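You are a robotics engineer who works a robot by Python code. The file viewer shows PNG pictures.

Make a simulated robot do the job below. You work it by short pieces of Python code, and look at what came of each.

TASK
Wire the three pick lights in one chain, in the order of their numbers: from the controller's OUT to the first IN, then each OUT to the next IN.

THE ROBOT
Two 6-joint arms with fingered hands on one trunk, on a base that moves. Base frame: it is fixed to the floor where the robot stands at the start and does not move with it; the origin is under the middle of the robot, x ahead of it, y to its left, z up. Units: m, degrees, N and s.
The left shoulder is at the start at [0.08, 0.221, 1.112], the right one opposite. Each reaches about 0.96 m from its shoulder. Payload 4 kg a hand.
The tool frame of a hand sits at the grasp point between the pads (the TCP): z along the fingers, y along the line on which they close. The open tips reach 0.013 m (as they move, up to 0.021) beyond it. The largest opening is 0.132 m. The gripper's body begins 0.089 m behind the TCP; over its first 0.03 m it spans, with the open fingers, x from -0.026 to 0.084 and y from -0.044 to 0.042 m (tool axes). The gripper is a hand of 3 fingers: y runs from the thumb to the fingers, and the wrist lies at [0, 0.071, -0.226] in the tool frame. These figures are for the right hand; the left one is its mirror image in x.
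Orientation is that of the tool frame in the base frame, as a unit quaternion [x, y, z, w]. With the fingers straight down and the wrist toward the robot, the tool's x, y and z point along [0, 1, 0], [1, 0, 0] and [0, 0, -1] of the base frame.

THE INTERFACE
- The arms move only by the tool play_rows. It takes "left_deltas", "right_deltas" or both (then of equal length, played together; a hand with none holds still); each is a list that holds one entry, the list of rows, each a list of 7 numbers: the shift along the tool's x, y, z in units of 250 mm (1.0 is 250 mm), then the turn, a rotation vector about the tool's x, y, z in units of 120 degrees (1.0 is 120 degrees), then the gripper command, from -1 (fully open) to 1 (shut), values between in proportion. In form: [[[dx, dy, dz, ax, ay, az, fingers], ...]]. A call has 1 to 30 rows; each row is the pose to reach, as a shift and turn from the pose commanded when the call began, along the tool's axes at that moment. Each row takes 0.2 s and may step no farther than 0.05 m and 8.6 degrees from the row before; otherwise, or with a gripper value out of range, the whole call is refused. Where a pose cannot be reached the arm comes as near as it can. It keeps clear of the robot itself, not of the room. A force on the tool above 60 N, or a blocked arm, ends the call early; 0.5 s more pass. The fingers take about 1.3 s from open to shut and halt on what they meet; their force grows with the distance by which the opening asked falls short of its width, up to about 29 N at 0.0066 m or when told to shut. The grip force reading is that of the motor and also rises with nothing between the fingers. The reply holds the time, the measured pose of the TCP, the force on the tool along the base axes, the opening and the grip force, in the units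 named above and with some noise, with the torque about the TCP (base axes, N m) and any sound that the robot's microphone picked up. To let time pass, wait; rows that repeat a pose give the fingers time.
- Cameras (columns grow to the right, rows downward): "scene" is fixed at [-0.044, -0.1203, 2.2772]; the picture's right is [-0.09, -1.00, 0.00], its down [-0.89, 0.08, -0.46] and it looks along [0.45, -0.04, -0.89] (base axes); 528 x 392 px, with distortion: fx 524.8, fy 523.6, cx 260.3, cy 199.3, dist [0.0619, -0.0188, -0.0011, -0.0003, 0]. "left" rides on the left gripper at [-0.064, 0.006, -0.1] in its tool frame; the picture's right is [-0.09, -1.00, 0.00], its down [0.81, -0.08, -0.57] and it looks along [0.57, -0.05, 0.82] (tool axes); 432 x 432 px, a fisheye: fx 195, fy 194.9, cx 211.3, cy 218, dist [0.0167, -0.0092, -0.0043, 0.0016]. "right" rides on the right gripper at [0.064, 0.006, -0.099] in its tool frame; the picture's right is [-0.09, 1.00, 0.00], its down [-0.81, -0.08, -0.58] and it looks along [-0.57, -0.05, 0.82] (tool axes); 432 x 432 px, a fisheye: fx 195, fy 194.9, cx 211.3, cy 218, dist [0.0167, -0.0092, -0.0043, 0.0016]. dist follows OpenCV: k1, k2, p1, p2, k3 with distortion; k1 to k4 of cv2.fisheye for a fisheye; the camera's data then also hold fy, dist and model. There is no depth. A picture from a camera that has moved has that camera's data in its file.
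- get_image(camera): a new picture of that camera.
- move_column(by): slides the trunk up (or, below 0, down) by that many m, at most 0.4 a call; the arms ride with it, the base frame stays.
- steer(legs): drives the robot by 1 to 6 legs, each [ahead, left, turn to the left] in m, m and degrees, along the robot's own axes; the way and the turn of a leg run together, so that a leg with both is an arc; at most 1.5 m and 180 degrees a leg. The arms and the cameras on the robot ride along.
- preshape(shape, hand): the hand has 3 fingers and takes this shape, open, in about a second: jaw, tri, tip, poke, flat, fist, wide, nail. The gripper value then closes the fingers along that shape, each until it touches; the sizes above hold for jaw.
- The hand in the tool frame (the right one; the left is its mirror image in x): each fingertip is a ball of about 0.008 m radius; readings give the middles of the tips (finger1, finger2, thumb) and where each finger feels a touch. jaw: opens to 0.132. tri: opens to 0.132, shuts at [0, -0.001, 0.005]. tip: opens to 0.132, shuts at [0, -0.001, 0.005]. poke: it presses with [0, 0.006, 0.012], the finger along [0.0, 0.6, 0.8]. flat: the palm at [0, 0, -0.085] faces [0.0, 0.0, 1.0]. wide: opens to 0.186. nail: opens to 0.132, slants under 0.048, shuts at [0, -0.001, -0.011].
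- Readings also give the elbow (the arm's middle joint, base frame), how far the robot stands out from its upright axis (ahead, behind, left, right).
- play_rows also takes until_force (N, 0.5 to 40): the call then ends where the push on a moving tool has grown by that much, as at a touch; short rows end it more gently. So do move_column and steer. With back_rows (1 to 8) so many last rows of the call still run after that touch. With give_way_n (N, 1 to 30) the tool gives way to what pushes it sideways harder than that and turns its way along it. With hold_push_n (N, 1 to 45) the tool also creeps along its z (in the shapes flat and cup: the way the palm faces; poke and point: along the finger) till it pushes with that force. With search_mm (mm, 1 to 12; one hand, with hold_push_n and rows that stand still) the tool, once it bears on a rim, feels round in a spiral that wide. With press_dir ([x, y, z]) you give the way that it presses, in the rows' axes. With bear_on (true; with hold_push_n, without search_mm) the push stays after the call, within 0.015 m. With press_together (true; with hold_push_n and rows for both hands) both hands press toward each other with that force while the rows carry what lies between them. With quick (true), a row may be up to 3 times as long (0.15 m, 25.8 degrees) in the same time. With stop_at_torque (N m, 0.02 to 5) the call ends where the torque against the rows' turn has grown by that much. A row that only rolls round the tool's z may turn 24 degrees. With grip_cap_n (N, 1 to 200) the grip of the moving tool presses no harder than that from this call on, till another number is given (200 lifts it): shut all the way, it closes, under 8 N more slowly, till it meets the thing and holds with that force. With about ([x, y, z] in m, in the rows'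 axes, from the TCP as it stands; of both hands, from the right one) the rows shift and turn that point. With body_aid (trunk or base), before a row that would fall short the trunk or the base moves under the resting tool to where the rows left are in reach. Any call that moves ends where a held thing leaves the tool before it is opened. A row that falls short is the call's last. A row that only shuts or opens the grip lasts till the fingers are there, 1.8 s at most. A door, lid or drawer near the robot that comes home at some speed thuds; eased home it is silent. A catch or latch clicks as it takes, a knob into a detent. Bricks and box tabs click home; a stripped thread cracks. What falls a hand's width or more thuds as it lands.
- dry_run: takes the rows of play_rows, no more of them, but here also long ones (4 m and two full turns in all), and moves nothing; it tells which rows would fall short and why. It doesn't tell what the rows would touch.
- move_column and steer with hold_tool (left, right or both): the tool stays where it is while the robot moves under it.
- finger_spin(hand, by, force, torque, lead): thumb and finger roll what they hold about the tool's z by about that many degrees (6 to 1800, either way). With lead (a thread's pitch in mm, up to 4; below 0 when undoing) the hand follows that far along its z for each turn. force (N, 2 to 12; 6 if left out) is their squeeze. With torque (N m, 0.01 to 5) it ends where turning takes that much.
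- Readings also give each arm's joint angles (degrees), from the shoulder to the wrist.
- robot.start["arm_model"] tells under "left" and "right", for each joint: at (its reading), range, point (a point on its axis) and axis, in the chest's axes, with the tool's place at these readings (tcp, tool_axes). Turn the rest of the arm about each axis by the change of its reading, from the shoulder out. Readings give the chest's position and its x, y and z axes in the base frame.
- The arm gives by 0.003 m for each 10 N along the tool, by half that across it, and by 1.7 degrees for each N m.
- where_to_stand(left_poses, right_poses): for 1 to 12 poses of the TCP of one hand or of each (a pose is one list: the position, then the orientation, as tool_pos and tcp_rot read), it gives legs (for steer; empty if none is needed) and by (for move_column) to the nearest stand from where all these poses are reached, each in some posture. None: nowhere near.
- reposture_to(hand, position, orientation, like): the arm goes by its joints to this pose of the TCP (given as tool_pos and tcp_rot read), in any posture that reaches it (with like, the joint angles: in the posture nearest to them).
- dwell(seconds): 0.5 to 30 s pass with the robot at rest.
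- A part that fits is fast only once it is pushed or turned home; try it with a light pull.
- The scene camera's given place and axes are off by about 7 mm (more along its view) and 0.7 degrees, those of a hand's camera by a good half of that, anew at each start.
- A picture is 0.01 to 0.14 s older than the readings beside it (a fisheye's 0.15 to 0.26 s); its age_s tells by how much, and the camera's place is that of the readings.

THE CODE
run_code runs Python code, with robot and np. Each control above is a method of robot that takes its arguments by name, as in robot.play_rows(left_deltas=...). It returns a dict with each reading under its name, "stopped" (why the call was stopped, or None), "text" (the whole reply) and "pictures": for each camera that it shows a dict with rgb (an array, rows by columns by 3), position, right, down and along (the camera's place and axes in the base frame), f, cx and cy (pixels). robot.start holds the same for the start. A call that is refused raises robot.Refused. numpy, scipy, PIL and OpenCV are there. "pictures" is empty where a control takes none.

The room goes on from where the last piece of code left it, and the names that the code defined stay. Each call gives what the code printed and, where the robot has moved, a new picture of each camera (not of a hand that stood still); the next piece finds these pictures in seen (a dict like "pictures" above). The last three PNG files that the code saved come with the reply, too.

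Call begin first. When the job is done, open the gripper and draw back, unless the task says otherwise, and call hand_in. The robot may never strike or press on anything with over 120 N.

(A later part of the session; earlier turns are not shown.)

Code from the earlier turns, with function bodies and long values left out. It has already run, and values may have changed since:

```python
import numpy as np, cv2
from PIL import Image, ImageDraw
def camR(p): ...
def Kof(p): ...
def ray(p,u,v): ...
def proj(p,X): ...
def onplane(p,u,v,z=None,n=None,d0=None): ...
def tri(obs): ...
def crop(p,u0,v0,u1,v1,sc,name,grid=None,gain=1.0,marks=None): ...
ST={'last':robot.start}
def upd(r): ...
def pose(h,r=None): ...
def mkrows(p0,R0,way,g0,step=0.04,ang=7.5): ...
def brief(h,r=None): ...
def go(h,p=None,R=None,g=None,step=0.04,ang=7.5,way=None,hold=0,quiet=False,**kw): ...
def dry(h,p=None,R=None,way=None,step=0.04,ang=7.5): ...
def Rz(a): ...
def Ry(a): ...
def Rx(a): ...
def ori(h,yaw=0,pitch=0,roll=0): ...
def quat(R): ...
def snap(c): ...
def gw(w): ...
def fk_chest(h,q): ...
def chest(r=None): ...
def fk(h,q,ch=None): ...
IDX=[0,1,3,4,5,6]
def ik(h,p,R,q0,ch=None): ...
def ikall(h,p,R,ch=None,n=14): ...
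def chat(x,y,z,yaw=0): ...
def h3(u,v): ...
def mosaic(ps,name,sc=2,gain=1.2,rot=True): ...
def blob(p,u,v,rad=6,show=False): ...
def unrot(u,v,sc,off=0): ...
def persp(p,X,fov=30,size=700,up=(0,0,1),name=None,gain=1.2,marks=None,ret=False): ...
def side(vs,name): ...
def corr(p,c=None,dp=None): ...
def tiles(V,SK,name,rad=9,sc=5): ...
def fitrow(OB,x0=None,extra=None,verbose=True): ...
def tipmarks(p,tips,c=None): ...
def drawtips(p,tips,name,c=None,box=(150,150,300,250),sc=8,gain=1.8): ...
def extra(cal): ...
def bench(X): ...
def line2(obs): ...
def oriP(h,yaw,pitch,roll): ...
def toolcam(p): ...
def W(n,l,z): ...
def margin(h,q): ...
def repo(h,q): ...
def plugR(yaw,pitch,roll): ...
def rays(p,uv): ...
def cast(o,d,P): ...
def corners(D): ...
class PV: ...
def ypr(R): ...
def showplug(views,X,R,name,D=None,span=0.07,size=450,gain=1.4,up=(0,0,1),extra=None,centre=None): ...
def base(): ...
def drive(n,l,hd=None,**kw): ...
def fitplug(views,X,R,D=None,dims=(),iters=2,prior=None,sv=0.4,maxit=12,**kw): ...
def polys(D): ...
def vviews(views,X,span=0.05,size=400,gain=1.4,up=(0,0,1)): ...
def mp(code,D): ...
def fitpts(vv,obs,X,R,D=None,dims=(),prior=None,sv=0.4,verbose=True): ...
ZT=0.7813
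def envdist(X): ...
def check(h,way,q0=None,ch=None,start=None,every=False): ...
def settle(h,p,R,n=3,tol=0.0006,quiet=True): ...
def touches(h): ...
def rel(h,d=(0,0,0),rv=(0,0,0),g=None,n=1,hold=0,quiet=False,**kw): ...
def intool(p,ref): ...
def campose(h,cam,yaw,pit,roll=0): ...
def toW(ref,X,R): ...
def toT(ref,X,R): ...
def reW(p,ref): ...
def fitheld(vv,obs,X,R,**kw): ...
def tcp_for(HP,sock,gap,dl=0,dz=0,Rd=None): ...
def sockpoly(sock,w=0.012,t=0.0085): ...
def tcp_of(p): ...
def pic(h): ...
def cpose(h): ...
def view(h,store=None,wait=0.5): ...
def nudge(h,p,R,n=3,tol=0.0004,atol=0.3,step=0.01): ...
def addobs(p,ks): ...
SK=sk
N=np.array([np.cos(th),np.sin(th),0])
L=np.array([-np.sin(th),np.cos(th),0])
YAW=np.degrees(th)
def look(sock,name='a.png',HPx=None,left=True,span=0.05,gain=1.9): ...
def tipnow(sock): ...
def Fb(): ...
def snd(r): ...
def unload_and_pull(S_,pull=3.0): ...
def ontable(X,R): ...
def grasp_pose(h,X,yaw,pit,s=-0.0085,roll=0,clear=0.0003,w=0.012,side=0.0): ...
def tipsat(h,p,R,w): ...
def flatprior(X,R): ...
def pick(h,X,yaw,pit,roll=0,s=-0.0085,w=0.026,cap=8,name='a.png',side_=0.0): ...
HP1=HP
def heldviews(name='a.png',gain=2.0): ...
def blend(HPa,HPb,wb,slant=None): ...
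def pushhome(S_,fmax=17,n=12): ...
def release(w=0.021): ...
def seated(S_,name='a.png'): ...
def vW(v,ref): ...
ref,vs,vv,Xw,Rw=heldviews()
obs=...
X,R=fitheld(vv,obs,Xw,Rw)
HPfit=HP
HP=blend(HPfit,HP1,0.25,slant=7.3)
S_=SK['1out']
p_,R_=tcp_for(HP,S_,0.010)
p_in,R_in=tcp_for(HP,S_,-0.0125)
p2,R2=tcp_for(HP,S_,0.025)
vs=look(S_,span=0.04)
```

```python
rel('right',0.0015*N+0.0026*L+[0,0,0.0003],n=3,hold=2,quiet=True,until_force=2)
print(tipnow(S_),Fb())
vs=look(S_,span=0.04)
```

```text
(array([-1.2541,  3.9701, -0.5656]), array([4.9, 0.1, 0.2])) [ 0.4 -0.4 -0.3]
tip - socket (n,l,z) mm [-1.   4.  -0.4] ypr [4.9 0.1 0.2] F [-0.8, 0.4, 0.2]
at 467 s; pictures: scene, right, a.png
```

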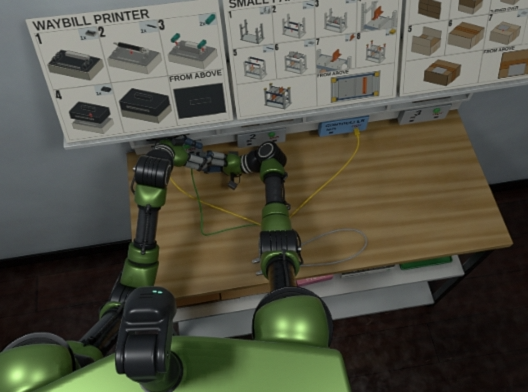

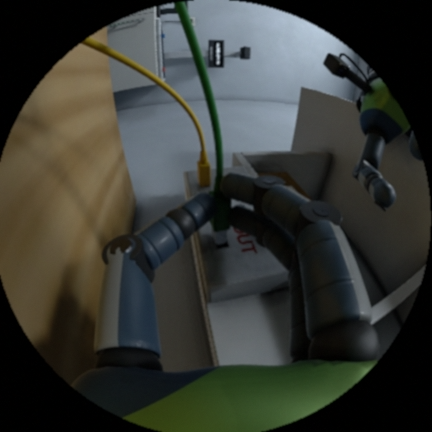

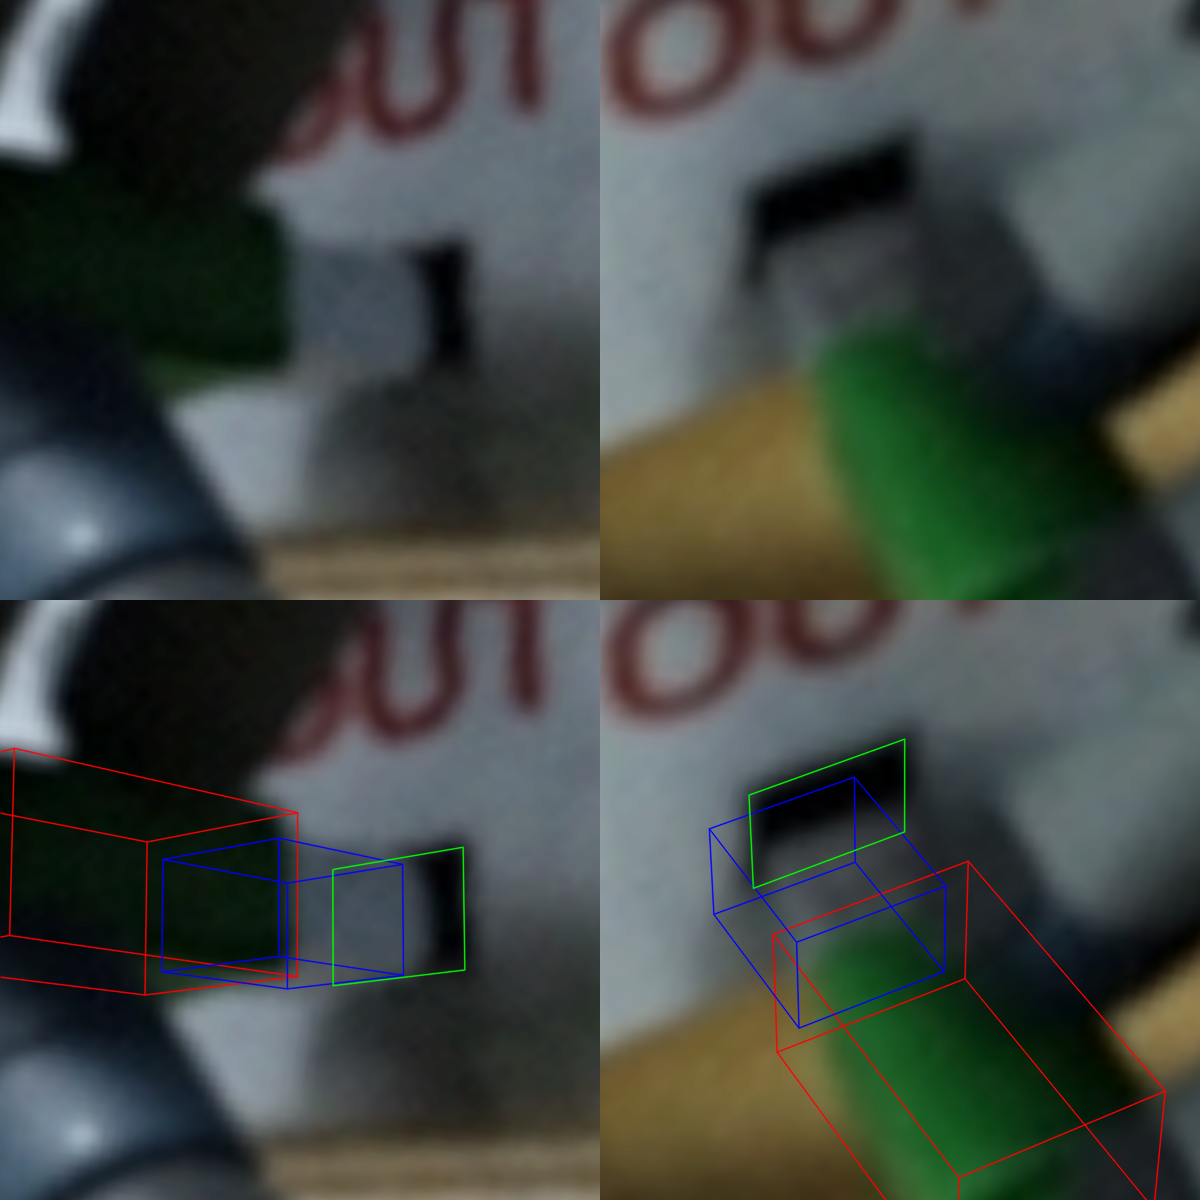

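```python
rel('right',[0,0,0.0004],hold=1,quiet=True)
for i in range(4):
    r=rel('right',0.0018*N,n=2,hold=2,quiet=True,until_force=4); print(np.round(tipnow(S_)[0],1),Fb(),r['right_ft_torque'],r['stopped']); snd(r)
    if r['stopped'] or Fb()[0]<-5: break
vs=look(S_,span=0.04)
```

```text
[-0.5  4.9  1. ] [ 0.9 -0.6 -0.2] [-0.01, -0.01, -0.03] None
[2.5 4.2 0.8] [-0.4 -0.7  0.8] [0.01, 0.01, -0.03] None
[ 3.6  3.1 -0.6] [-2.1 -0.2  1.5] [0.02, -0.02, 0.02] None
[ 3.7  3.4 -0.8] [-3.4 -1.4  1.9] [0.01, -0.05, 0.04] stopped in row 3 (right hand): the force on the tool changed by as much as was asked; the commanded pose now lies on the row's line, as far along as the tool got
tip - socket (n,l,z) mm [ 3.8  3.3 -0.7] ypr [5.  0.1 0.4] F [-3.8, -1.3, 1.4]
at 473 s; pictures: scene, right, a.png
```

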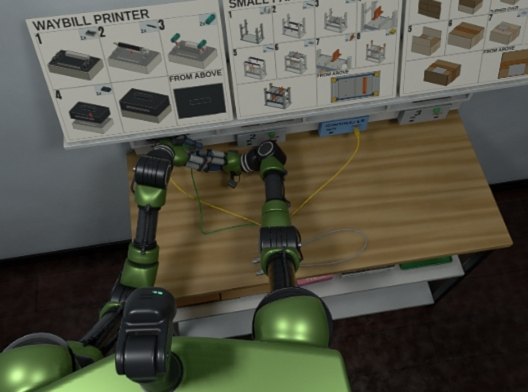

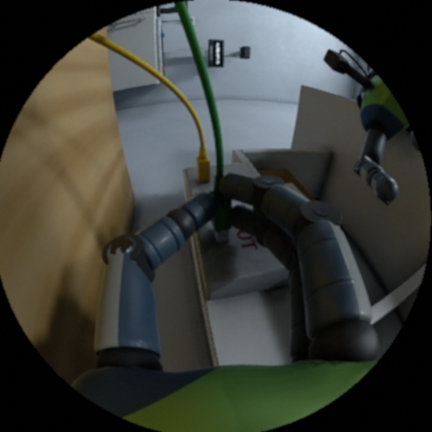

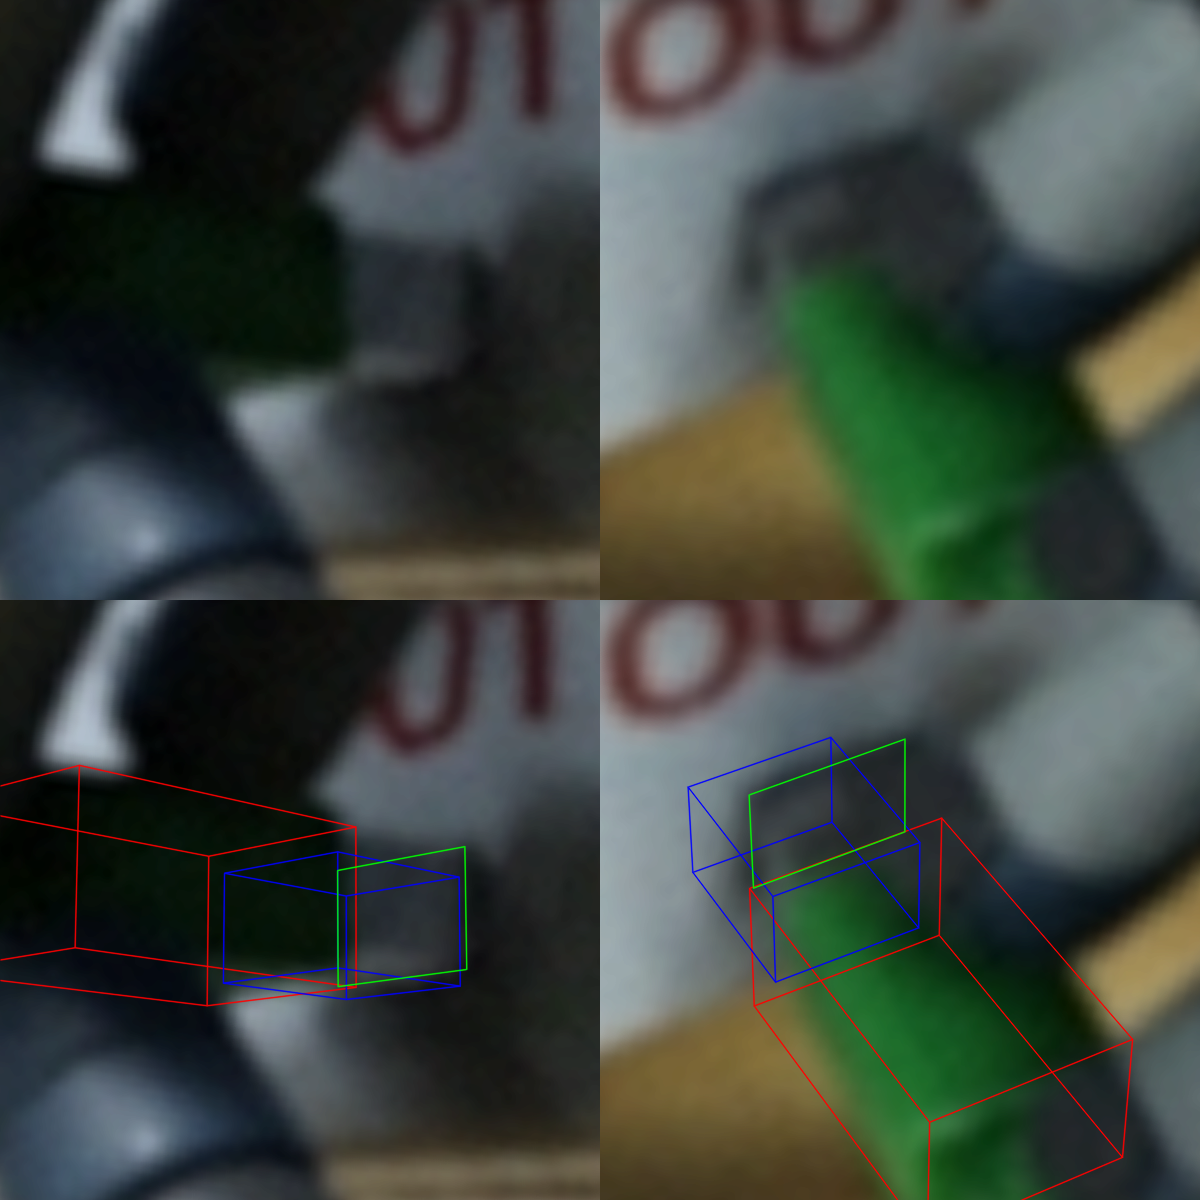

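```python
def pushad(S_,fmax=12,n=6,step=0.0012,k=0.00022):
    snapped=False
    for i in range(n):
        f=Fb(); lat=np.clip(f[1:]*k,-0.0007,0.0007)
        r=rel('right',step*N+lat[0]*L+[0,0,lat[1]],n=2,hold=3,quiet=True,until_force=8); d,a=tipnow(S_)
        print(np.round(d,1),a,Fb(),r['right_ft_torque'],r['right_finger_force'],r['stopped']); snd(r)
        if snapped: break
        if 'snap' in r['text'] or 'click' in r['text']: snapped=True
        if r['stopped'] or Fb()[0]<-fmax: break
    return snapped
pushad(S_,fmax=11,n=5)
vs=look(S_,span=0.05)
```

```text
[ 3.7  3.1 -0.4] [5.1 0.2 0.3] [-8.7 -1.7  2. ] [0.03, -0.07, 0.05] 17.4 None
[ 5.5  3.1 -0.1] [ 5.1 -0.   0.4] [-6.1 -0.3  0.4] [0.06, -0.03, 0.02] 18.3 None
[7.4 4.1 0. ] [5.1 0.1 0.4] [-7.4  1.4  1.7] [0.06, -0.07, 0.1] 18.0 None
[6.6 4.  0.3] [5.1 0.1 0.4] [-8.7 -0.5 -0.6] [0.02, -0.01, 0.05] 18.2 None
[ 9.4  2.4 -0.8] [5.1 0.1 0.3] [-8.3 -0.7 -0.3] [0.05, -0.04, 0.07] 17.9 None
tip - socket (n,l,z) mm [ 9.4  2.3 -0.7] ypr [5.1 0.1 0.3] F [-6.8, -0.2, -0.9]
at 479 s; pictures: scene, right, a.png
```

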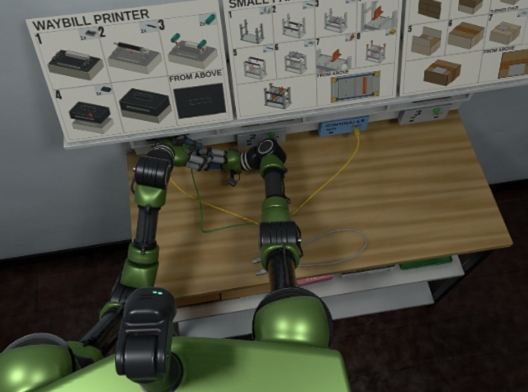

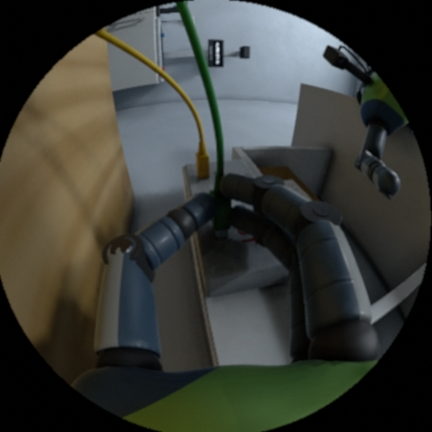

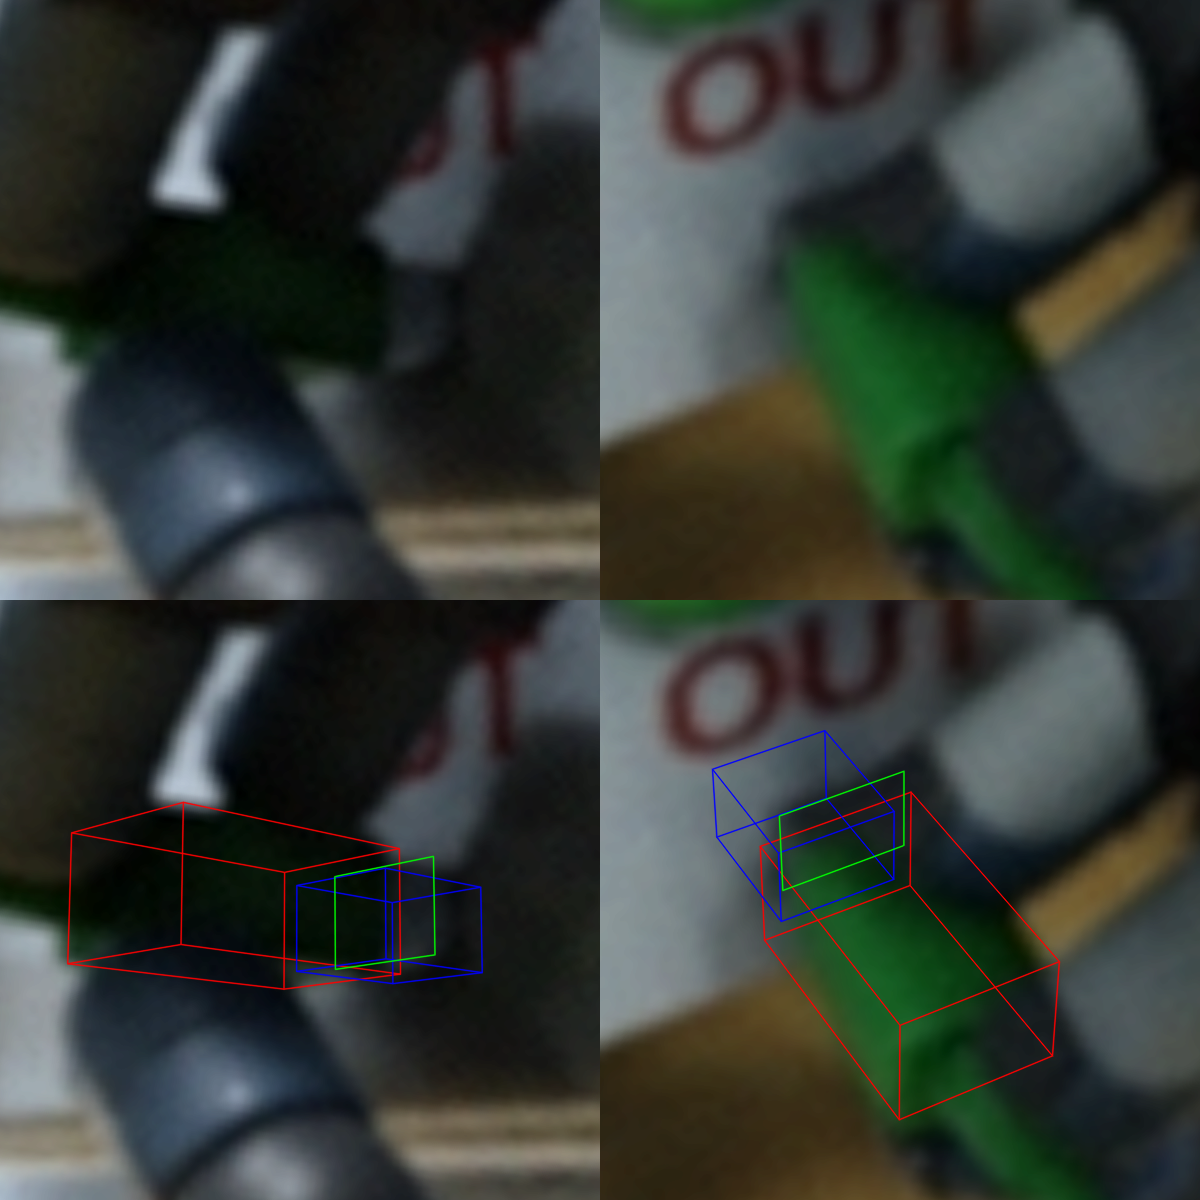

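```python
sn=pushad(S_,fmax=20,n=9); print(sn)
vs=look(S_,span=0.05)
```

```text
[ 9.7  2.5 -1. ] [5.2 0.1 0.3] [-9.6 -1.2  0.2] [0.04, -0.04, 0.07] 17.9 None
[ 8.4  3.7 -1. ] [5.2 0.  0.3] [-11.1  -1.    0. ] [0.07, -0.05, 0.05] 17.8 None
[10.5  3.1 -0.4] [5.4 0.1 0.3] [-13.6  -1.1   0.2] [0.07, -0.07, 0.11] 17.8 None
[10.2  3.8 -0.9] [5.4 0.  0.4] [-15.4  -2.1   0.9] [0.07, -0.08, 0.1] 18.6 None
[10.5  3.7 -0.7] [ 5.4 -0.   0.4] [-15.2  -0.7   0.1] [0.05, -0.08, 0.11] 18.2 None
[11.5  2.1 -0.5] [5.6 0.  0.3] [-17.9  -1.1  -0.4] [0.1, -0.04, 0.15] 18.0 None
[14.9  1.9 -0.7] [5.5 0.  0.3] [-14.4   0.1   0. ] [0.01, -0.01, 0.12] 17.9 None
   >> heard: snap
[14.9  1.8 -1. ] [5.5 0.  0.3] [-13.6  -0.7   2.3] [0.06, -0.02, 0.15] 18.3 None
True
tip - socket (n,l,z) mm [15.   1.7 -1. ] ypr [5.5 0.  0.3] F [-13.6, -2.0, 2.2]
at 489 s; pictures: scene, right, a.png
```

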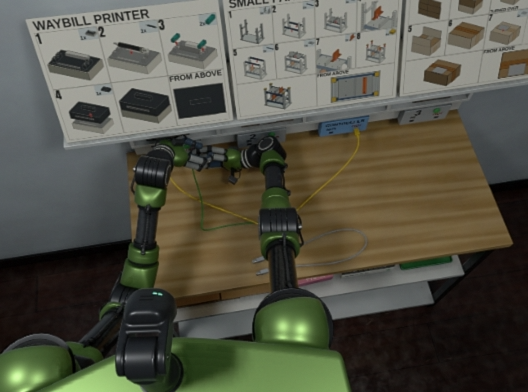

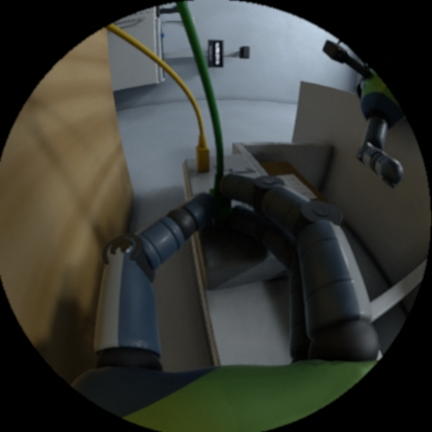

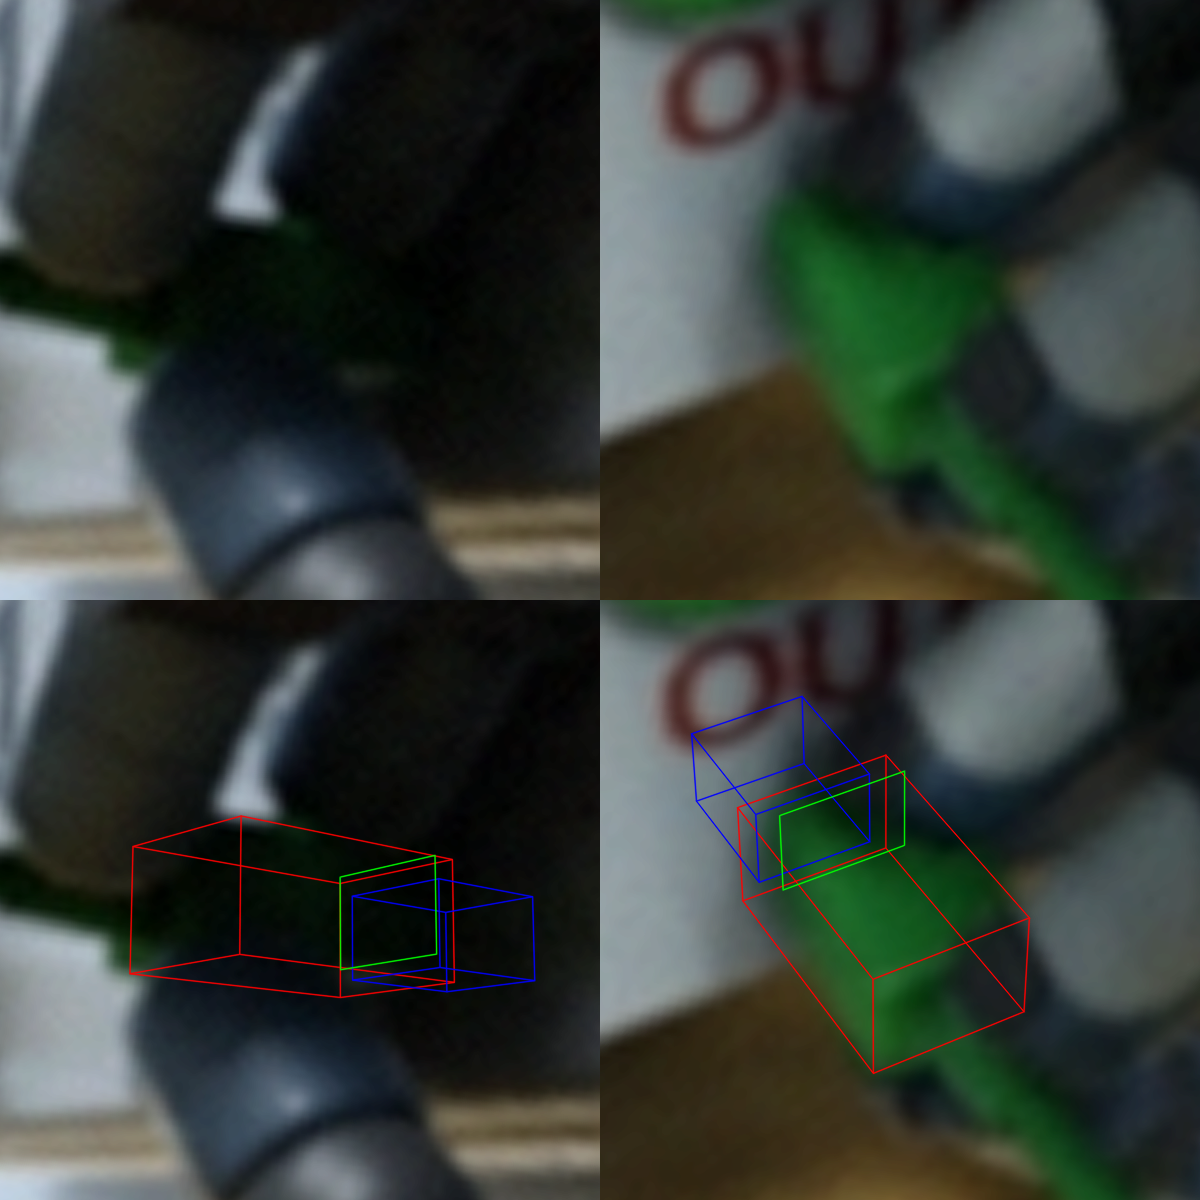

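```python
unload_and_pull(S_)
release()
seated(S_)
```

```text
unloaded [15.5117  1.287  -0.9056] [-7.  -1.6  2. ]
pull [15.3228  1.2457 -0.7555] [-5.2 -0.7  0.3]
pull [14.951   2.1525 -0.626 ] [-2.6 -1.6 -0.6]
pull [14.5867  2.279  -0.4013] [ 1.  -1.2 -1.3]
pull [14.2888  1.7718  0.9712] [ 5.3 -0.3  1.4]
rest [13.6922  2.6536  0.3534] [ 0.3  0.8 -1.6]
[-3.8  1.4 -0.2]
right t 498.3 pos [0.8163, 0.0202, 0.8921] q [-0.009, 0.64, 0.768, 0.043] F [0.3, -0.5, 1.0] T [0.0, -0.01, -0.04] w 0.0229 gf 0.1 J [8.1, 48.5, 0.0, 28.7, 61.7, -81.0, -104.4] stopped: None
{'right_gripper_width': 0.0229, 'right_finger_force': 0.1, 'right_fingertips': [[0.0116, 0.0191, 0.0047], [-0.0119, 0.0189, 0.0046], [0.0002, -0.0206, 0.0035]]} {}
[0.  0.2 0.4] None
[ 0.5 -0.8 -0.1] None
at 502 s; pictures: scene, right, a.png
```

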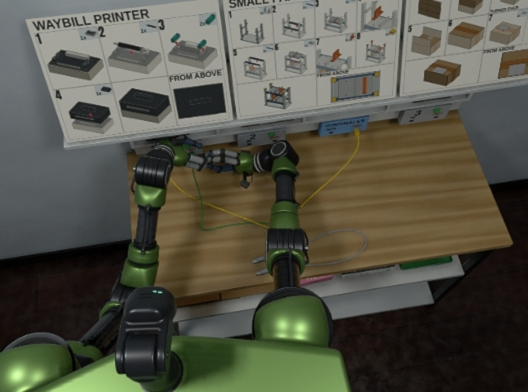

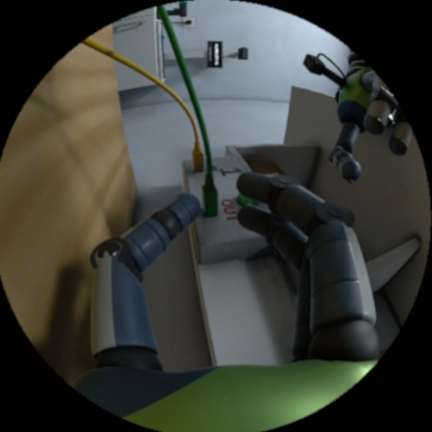

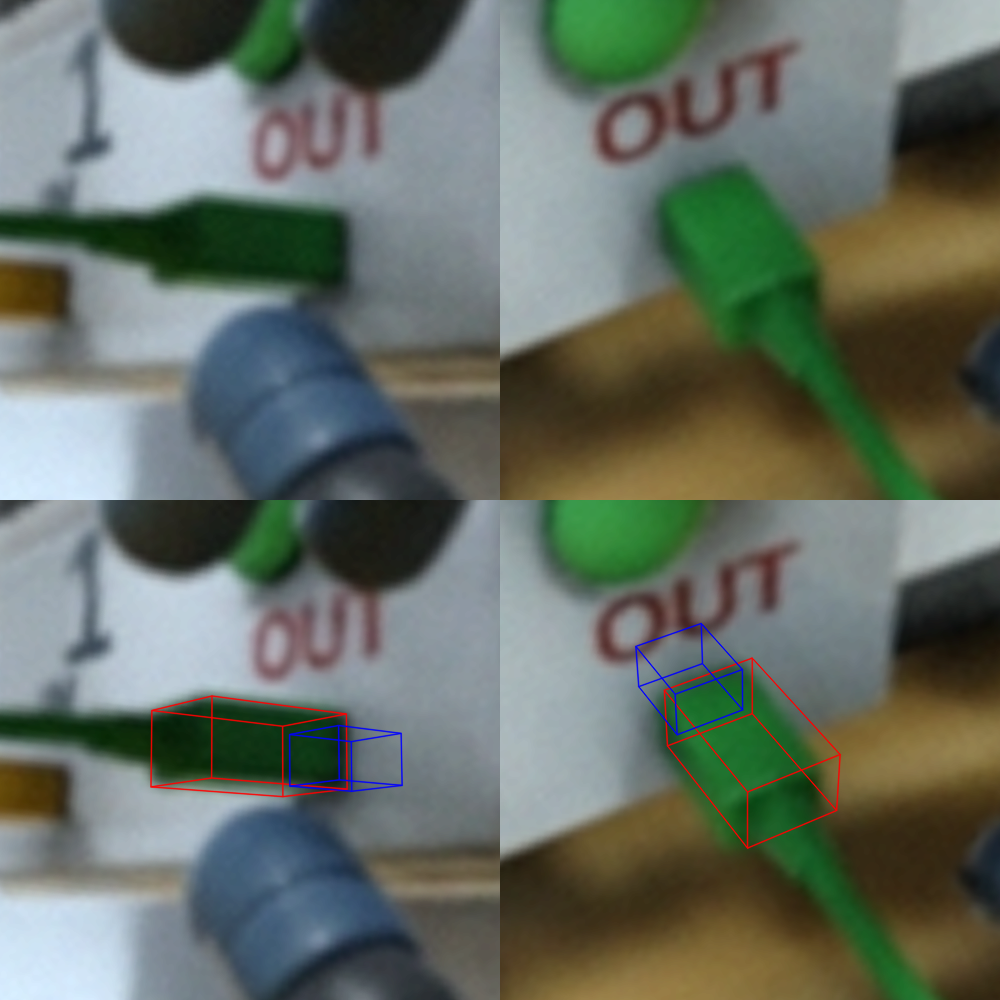

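```python
open('/workdir/lib12.py','w').write('''
def pushad(S_,fmax=12,n=6,step=0.0012,k=0.00022):
    snapped=False
    for i in range(n):
        f=Fb(); lat=np.clip(f[1:]*k,-0.0007,0.0007)
        r=rel('right',step*N+lat[0]*L+[0,0,lat[1]],n=2,hold=3,quiet=True,until_force=8); d,a=tipnow(S_)
        print(np.round(d,1),a,Fb(),r['right_ft_torque'],r['right_finger_force'],r['stopped']); snd(r)
        if snapped: break
        if 'snap' in r['text'] or 'click' in r['text']: snapped=True
        if r['stopped'] or Fb()[0]<-fmax: break
    return snapped
''')
pr,Rr=pose('right'); pl,Rl=pose('left'); print(bench(pr),bench(pl))
wl=[(pl-0.06*N+0.03*L,Rl,None),(W(-0.22,0.70,1.0),oriP('left',-50,50,0),None)]
check('left',wl); go('left',way=wl,quiet=True); brief('left')
wr=[(pr-0.03*N-0.03*L+[0,0,0.01],Rr,None),(W(-0.15,0.40,0.92),oriP('right',30,12,70),None),(W(-0.22,0.34,0.90),oriP('right',10,12,30),None),(W(-0.25,0.28,0.87),oriP('right',-20,10,0),None)]
check('right',wr)
for yaw in (-50,-30,-10):
    pg,Rg=grasp_pose('right',W(-0.255,0.275,ZT+0.007),yaw,10)
    check('right',wr+[(pg+[0,0,0.05],Rg,None),(pg,Rg,None)])
```

```text
[-0.0395  0.4784  0.8916] [-0.0762  0.481   1.0079]
rows 8 end q [  -1.    7.  137.    7.  -84. -123.] margin 9.880 @7; ikerr -0.000 @7; jump -6.988 @1; wrist 0.126 ledge@0; elbow 0.178 table@1; fore 0.214 ledge@0; tcp 0.106 face@0; cam 0.116 ledge@0;
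left t 504.5 pos [0.5984, 0.1896, 1.0025] q [0.821, -0.383, 0.384, 0.178] F [-0.1, 0.2, -0.1] T [0.02, 0.04, 0.01] w 0.03 gf 0.0 J [-1.1, 7.0, 0.0, 138.4, 6.2, -84.8, -122.5] stopped: None
rows 19 end q [  -1.    9.  119.  -51. -115.  -93.] margin 0.000 @6; ikerr -0.220 @18; jump -10.212 @7; wrist 0.066 ledge@7; elbow 0.171 table@9; fore 0.153 table@1; tcp 0.055 face@0; cam 0.067 table@0;
rows 25 end q [   1.    2.  115.  -40. -115.  -58.] margin 0.000 @6; ikerr -0.519 @22; jump -10.212 @7; wrist 0.066 ledge@7; elbow 0.171 table@9; fore 0.153 table@1; tcp 0.016 table@24; cam 0.067 table@0;
rows 23 end q [   0.    5.  112.  -46. -115.  -77.] margin 0.000 @6; ikerr -0.296 @20; jump -10.212 @7; wrist 0.066 ledge@7; elbow 0.171 table@9; fore 0.153 table@1; tcp 0.016 table@22; cam 0.067 table@0;
rows 23 end q [   1.    7.  111.  -45. -113.  -93.] margin 0.000 @6; ikerr -0.220 @18; jump -10.212 @7; wrist 0.066 ledge@7; elbow 0.171 table@9; fore 0.153 table@1; tcp 0.016 table@22; cam 0.067 table@0;
at 504 s; pictures: scene, left
```

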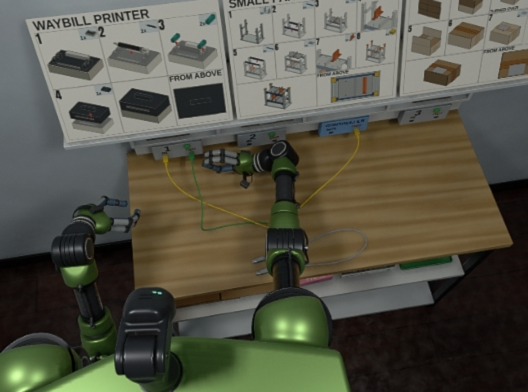

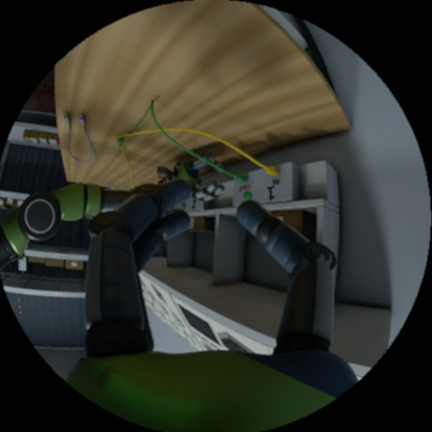

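```python
def chb(n,l,z,hd=None):
    p=W(n,l,z); return chat(p[0],p[1],z,YAW if hd is None else hd)
def stands(poses,ns,ls,zs,hds=(None,),h='right',top=12):
    out=[]
    for hd in hds:
      for n in ns:
        for l in ls:
            for z in zs:
                ch=chb(n,l,z,hd); m=99; qs=[]; cl=9
                for p,R,q0 in poses:
                    q,e=ik(h,p,R,np.array(q0,float),ch); m=min(m,margin(h,q) if e<2e-3 else -e*100); qs.append(np.round(q[IDX]))
                    pts=fk(h,q,ch)[2]; cl=min(cl,envdist(pts[3])[0])
                out.append((m,n,l,z,hd,cl,qs))
    out.sort(key=lambda t:-t[0])
    for o in out[:top]: print(round(o[0],1),o[1:5],round(o[5],3),*o[6])
    return out
XG2=W(-0.255,0.275,ZT+0.007)
pg,Rg=grasp_pose('right',XG2,-50,10)
pi_,Ri_=tcp_for(HP1,SK['2in'],-0.0125)
o=stands([(pg,Rg,[0,20,0,90,-30,-100,-60]),(pi_,Ri_,[8,48,0,30,60,-80,-105])],[-0.76,-0.80,-0.84],[0.3,0.36,0.42,0.48],[1.25,1.31,1.37,1.43])
print('pick only'); o=stands([(pg,Rg,[0,20,0,90,-30,-100,-60])],[-0.76,-0.84],[0.3,0.36,0.42,0.48],[1.25,1.31,1.37,1.43],top=32)
```

```text
-28.8 (-0.76, 0.48, 1.37, None) 0.267 [ -12.    4.   95.  -28. -115.  -33.] [  14.   50.   12.   56.  -67. -115.]
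-31.5 (-0.76, 0.36, 1.43, None) 0.275 [ -25.   15.   71.  -17. -115.  -11.] [   1.   46.   12.   58.  -51. -110.]
-31.8 (-0.8, 0.42, 1.37, None) 0.297 [ -17.   12.   85.  -25. -115.  -25.] [   7.   51.   12.   56.  -58. -108.]
-32.1 (-0.76, 0.3, 1.43, None) 0.276 [ -31.   22.   60.  -13. -115.   -3.] [  -5.   46.   12.   59.  -47. -106.]
-32.9 (-0.76, 0.42, 1.43, None) 0.276 [ -19.   11.   76.  -22. -115.  -19.] [   7.   46.   12.   57.  -55. -112.]
-33.5 (-0.8, 0.36, 1.37, None) 0.295 [ -24.   14.   82.  -21. -115.  -17.] [   1.   51.   12.   57.  -54. -105.]
-33.9 (-0.8, 0.3, 1.37, None) 0.296 [ -30.   19.   74.  -16. -115.   -9.] [  -4.   51.   12.   57.  -50. -101.]
-34.3 (-0.76, 0.42, 1.37, None) 0.263 [ -19.    4.   95.  -24. -115.  -24.] [   8.   50.   12.   58.  -64. -113.]
-35.2 (-0.8, 0.48, 1.37, None) 0.3 [ -11.   11.   86.  -29. -115.  -33.] [  12.   51.   12.   54.  -60. -109.]
-36.3 (-0.76, 0.48, 1.43, None) 0.279 [ -12.   10.   78.  -26. -115.  -27.] [  13.   46.   12.   55.  -57. -114.]
-37.1 (-0.84, 0.48, 1.31, None) 0.277 [ -11.   14.   91.  -32. -115.  -39.] [  11.   56.   12.   53.  -62. -104.]
-38.1 (-0.76, 0.36, 1.37, None) 0.261 [ -25.    6.   92.  -19. -115.  -16.] [   3.   49.   12.   60.  -61. -111.]
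pick only
6.6 (-0.84, 0.36, 1.43, None) 0.397 [ -22.   40.   31.  -17. -108.   -9.]
3.4 (-0.84, 0.42, 1.43, None) 0.375 [ -16.   33.   43.  -21. -112.  -17.]
3.4 (-0.84, 0.48, 1.43, None) 0.366 [ -10.   30.   49.  -25. -112.  -24.]
-4.4 (-0.84, 0.3, 1.43, None) 0.374 [-27.  50.  12. -13. -99.  -2.]
-6.8 (-0.84, 0.3, 1.37, None) 0.375 [ -27.   48.   25.  -14. -115.   -5.]
-11.1 (-0.76, 0.48, 1.43, None) 0.329 [ -12.   10.   78.  -26. -115.  -27.]
-15.9 (-0.76, 0.42, 1.43, None) 0.329 [ -19.   11.   76.  -22. -115.  -19.]
-16.1 (-0.76, 0.3, 1.43, None) 0.336 [ -31.   22.   60.  -13. -115.   -3.]
-18.1 (-0.76, 0.36, 1.43, None) 0.329 [ -25.   15.   71.  -17. -115.  -11.]
-19.4 (-0.84, 0.48, 1.37, None) 0.308 [ -10.   20.   73.  -29. -115.  -32.]
-23.9 (-0.84, 0.42, 1.37, None) 0.31 [ -16.   21.   71.  -25. -115.  -25.]
-25.5 (-0.84, 0.36, 1.37, None) 0.312 [ -22.   25.   65.  -21. -115.  -18.]
-28.8 (-0.76, 0.48, 1.37, None) 0.296 [ -12.    4.   95.  -28. -115.  -33.]
-34.3 (-0.76, 0.42, 1.37, None) 0.296 [ -19.    4.   95.  -24. -115.  -24.]
-37.1 (-0.84, 0.48, 1.31, None) 0.277 [ -11.   14.   91.  -32. -115.  -39.]
-38.1 (-0.76, 0.36, 1.37, None) 0.291 [ -25.    6.   92.  -19. -115.  -16.]
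-39.7 (-0.76, 0.3, 1.37, None) 0.285 [ -32.   11.   87.  -15. -115.   -7.]
-42.3 (-0.84, 0.42, 1.31, None) 0.279 [ -17.   15.   90.  -29. -115.  -31.]
-43.3 (-0.76, 0.48, 1.31, None) 0.274 [ -12.   -0.  109.  -31. -115.  -38.]
-45.7 (-0.84, 0.36, 1.31, None) 0.277 [ -23.   17.   87.  -25. -115.  -23.]
-46.9 (-0.84, 0.3, 1.31, None) 0.273 [ -28.   21.   81.  -20. -115.  -15.]
-49.2 (-0.76, 0.42, 1.31, None) 0.274 [ -19.    0.  108.  -26. -115.  -29.]
-51.3 (-0.84, 0.48, 1.25, None) 0.256 [ -11.   12.  103.  -36. -115.  -45.]
-53.6 (-0.76, 0.36, 1.31, None) 0.267 [ -26.    2.  106.  -22. -115.  -19.]
-56.2 (-0.76, 0.3, 1.31, None) 0.256 [ -32.    5.  102.  -17. -115.  -10.]
-56.4 (-0.76, 0.48, 1.25, None) 0.257 [ -12.   -2.  119.  -34. -115.  -43.]
-56.9 (-0.84, 0.42, 1.25, None) 0.259 [ -17.   12.  102.  -33. -115.  -37.]
-60.9 (-0.84, 0.36, 1.25, None) 0.256 [ -23.   13.  100.  -28. -115.  -28.]
-62.7 (-0.76, 0.42, 1.25, None) 0.257 [ -20.   -2.  119.  -29. -115.  -33.]
-63.2 (-0.84, 0.3, 1.25, None) 0.249 [ -29.   16.   96.  -24. -115.  -20.]
-67.5 (-0.76, 0.36, 1.25, None) 0.25 [ -26.   -1.  117.  -24. -115.  -23.]
-70.7 (-0.76, 0.3, 1.25, None) 0.236 [ -32.    3.  113.  -20. -115.  -14.]
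at 504 s; pictures: none, as the robot has not moved
```

```python
pr,Rr=pose('right')
wr=[(pr-0.03*N-0.03*L+[0,0,0.01],Rr,None),(W(-0.15,0.38,0.92),oriP('right',35,12,70),None),(W(-0.21,0.30,0.90),oriP('right',50,15,35),None),(W(-0.24,0.27,0.885),oriP('right',55,15,10),None)]
check('right',wr,every=True)
```

```text
0 [  13.   41.   44.   61.  -89. -100.]
1 [ 15.  37.  50.  60. -92. -98.]
2 [ 16.  38.  53.  56. -97. -99.]
3 [  16.   39.   56.   51. -102. -101.]
4 [  16.   39.   59.   46. -106. -103.]
5 [  17.   40.   61.   41. -111. -106.]
6 [  17.   40.   64.   36. -115. -109.]
7 [  17.   39.   69.   34. -115. -114.]
8 [  18.   36.   77.   30. -115. -118.]
9 [  18.   33.   84.   25. -115. -123.]
10 [  18.   31.   90.   20. -115. -128.]
11 [  18.   29.   96.   14. -115. -133.]
12 [  18.   27.  100.    9. -115. -139.]
13 [  18.   25.  105.    5. -113. -142.]
14 [  18.   22.  110.    3. -110. -145.]
15 [  17.   18.  115.    1. -106. -148.]
16 [  17.   14.  120.   -1. -101. -151.]
rows 17 end q [  17.   14.  120.   -1. -101. -151.] margin 0.000 @7; ikerr -0.127 @9; jump -7.527 @8; wrist 0.052 ledge@9; elbow 0.172 table@13; fore 0.153 table@1; tcp 0.055 face@0; cam 0.067 table@0;
at 504 s; pictures: none, as the robot has not moved
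```

```python
p1=W(-0.09,0.43,0.90)
wr=[(W(-0.15,0.36,0.89),oriP('right',40,12,70),None),(W(-0.21,0.30,0.88),oriP('right',55,15,35),None),(W(-0.25,0.27,0.875),oriP('right',55,15,5),None)]
for n,l,z in ((-0.77,0.58,1.33),(-0.8,0.45,1.33),(-0.8,0.42,1.36)):
    ch=chb(n,l,z); q,e=ik('right',p1,Rr,np.array(ST['last']['right_joint angles']),ch); print(np.round(q),e)
    check('right',wr,q0=q,ch=ch,start=(p1,Rr))
    print('left',ik('left',*pose('left'),np.array(ST['last']['left_joint angles']),ch))
```

```text
[  16.   42.    0.   28.   61.  -85. -114.] 9.0178668662943e-15
rows 15 end q [  15.    4.  116.   -4.  -83. -150.] margin 9.867 @7; ikerr -0.000 @1; jump -13.489 @6; wrist 0.067 ledge@8; elbow 0.240 table@11; fore 0.126 ledge@5; tcp 0.094 table@14; cam 0.077 table@0;
left (array([   0.2426,   -1.6999,    0.    ,  131.8819,    7.0858,  -70.082 , -124.5254]), 3.72332762681311e-12)
[   3.   50.    0.   12.   66.  -71. -116.] 0.0003789221849126377
rows 15 end q [  -4.    7.  113.  -15.  -85. -133.] margin 14.148 @8; ikerr -0.000 @7; jump -15.107 @6; wrist 0.067 ledge@8; elbow 0.251 table@11; fore 0.125 ledge@5; tcp 0.094 table@14; cam 0.077 table@0;
left (array([  20.9733,    5.9369,    0.    ,  122.8474,   25.591 ,  -73.2721, -141.077 ]), 3.362510580489916e-12)
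[  -0.   48.    0.   12.   67.  -64. -115.] 0.06612194300954571
rows 15 end q [  -9.   64.    2.  -18.  -86. -129.] margin 0.000 @6; ikerr -1.019 @14; jump -9.475 @14; wrist 0.067 ledge@8; elbow 0.257 ledge@11; fore 0.075 ledge@11; tcp 0.094 table@14; cam 0.077 table@0;
left (array([  25.2206,    5.1841,    0.    ,  118.0331,   29.9659,  -69.9478, -147.0135]), 1.0080556411225018e-14)
at 504 s; pictures: none, as the robot has not moved
```

```python
pr,Rr=pose('right')
go('right',way=[(pr-0.03*N-0.03*L+[0,0,0.005],Rr,None),(p1,Rr,None)],step=0.025,quiet=True)
r=upd(robot.move_column(by=0.07,hold_tool='both')); print(r['stopped'],r['chest position'])
check('right',wr)
go('right',way=wr,step=0.03,ang=6); 
a=view('right')
XG2=W(-0.255,0.275,ZT+0.007)
side(vviews([corr(a)],XG2,0.16,700,1.5),'a.png')
```

```text
None [0.0687, 0.0222, 1.3271]
rows 15 end q [  17.    3.  118.   -3.  -84. -151.] margin 8.380 @7; ikerr -0.000 @4; jump -12.065 @6; wrist 0.067 ledge@8; elbow 0.234 table@11; fore 0.130 ledge@5; tcp 0.094 table@14; cam 0.078 table@0;
right t 512.5 pos [0.6074, -0.2413, 0.8744] q [-0.452, 0.881, 0.097, 0.094] F [-0.4, 0.2, -0.2] T [0.02, 0.03, 0.01] w 0.0229 gf 0.0 J [16.9, 3.2, 0.0, 118.1, -3.2, -83.8, -150.9] stopped: None
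at 513 s; pictures: scene, right, a.png
```

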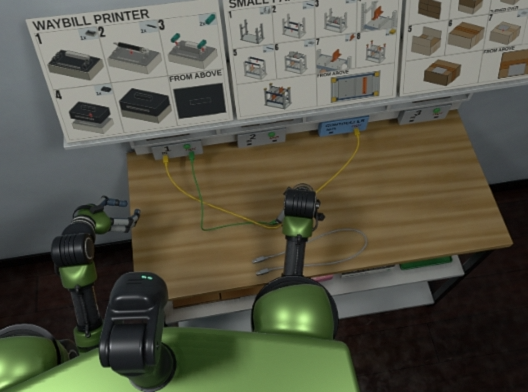

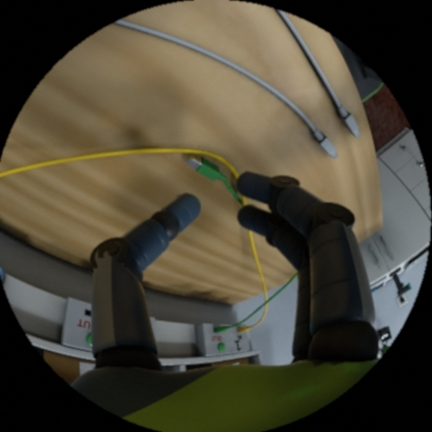

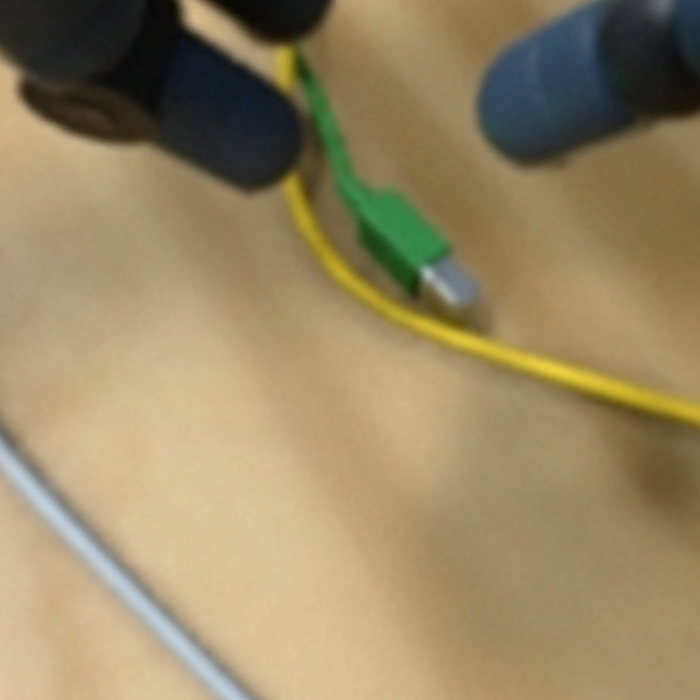

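```python
V=[a]
w2=[(W(-0.235,0.25,0.86),oriP('right',15,15,0),None)]
check('right',w2); go('right',way=w2,quiet=True); b=view('right',V)
w3=[(W(-0.20,0.27,0.86),oriP('right',45,5,0),None)]
check('right',w3); go('right',way=w3,quiet=True); c=view('right',V)
vs=[corr(v) for v in V]
def topview(p,n0,l0,span,size=700,z=ZT+0.002,gain=1.5):
    """orthographic bench map (up = +n, left = +l)"""
    k=span/size; uu,vv_=np.meshgrid(np.arange(size),np.arange(size))
    nn=n0-(vv_-size/2)*k; ll=l0-(uu-size/2)*k
    P=W(0,0,z)+nn.reshape(-1,1)*N+ll.reshape(-1,1)*L
    m=proj(p,P).reshape(size,size,2).astype(np.float32)
    im=cv2.remap(p['rgb'],m[...,0],m[...,1],cv2.INTER_CUBIC); im=np.clip(im*gain,0,255).astype(np.uint8)
    st=0.01 if span<0.13 else 0.05
    for t in np.arange(-1,1,st):
        v=int(round(size/2-(t-n0)/k)); u=int(round(size/2-(t-l0)/k))
        if 0<=v<size: cv2.line(im,(0,v),(12,v),(255,0,0),1); cv2.putText(im,'%.2f'%t,(14,v+4),0,0.35,(255,0,0),1)
        if 0<=u<size: cv2.line(im,(u,size-12),(u,size),(255,0,0),1); cv2.putText(im,'%.2f'%t,(u-14,size-16),0,0.35,(255,0,0),1)
    return im
open('/workdir/lib13.py','w').write('topview defined in session')
Image.fromarray(np.hstack([topview(v,-0.25,0.30,0.12,520) for v in vs])).save('a.png')
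Image.fromarray(np.hstack([topview(v,-0.25,0.33,0.45,700) for v in vs[1:]])).save('b.png')
```

```text
rows 6 end q [   8.    4.  113.  -34.  -90. -111.] margin 25.034 @5; ikerr -0.000 @1; jump -7.022 @0; wrist 0.201 ledge@5; elbow 0.267 table@5; fore 0.243 table@5; tcp 0.079 table@5; cam 0.143 table@5;
rows 5 end q [   7.   11.  106.  -23.  -83. -139.] margin 27.021 @0; ikerr -0.000 @2; jump -5.698 @3; wrist 0.156 ledge@4; elbow 0.244 table@4; fore 0.245 table@0; tcp 0.079 table@4; cam 0.146 table@0;
at 518 s; pictures: scene, right, a.png, b.png
```

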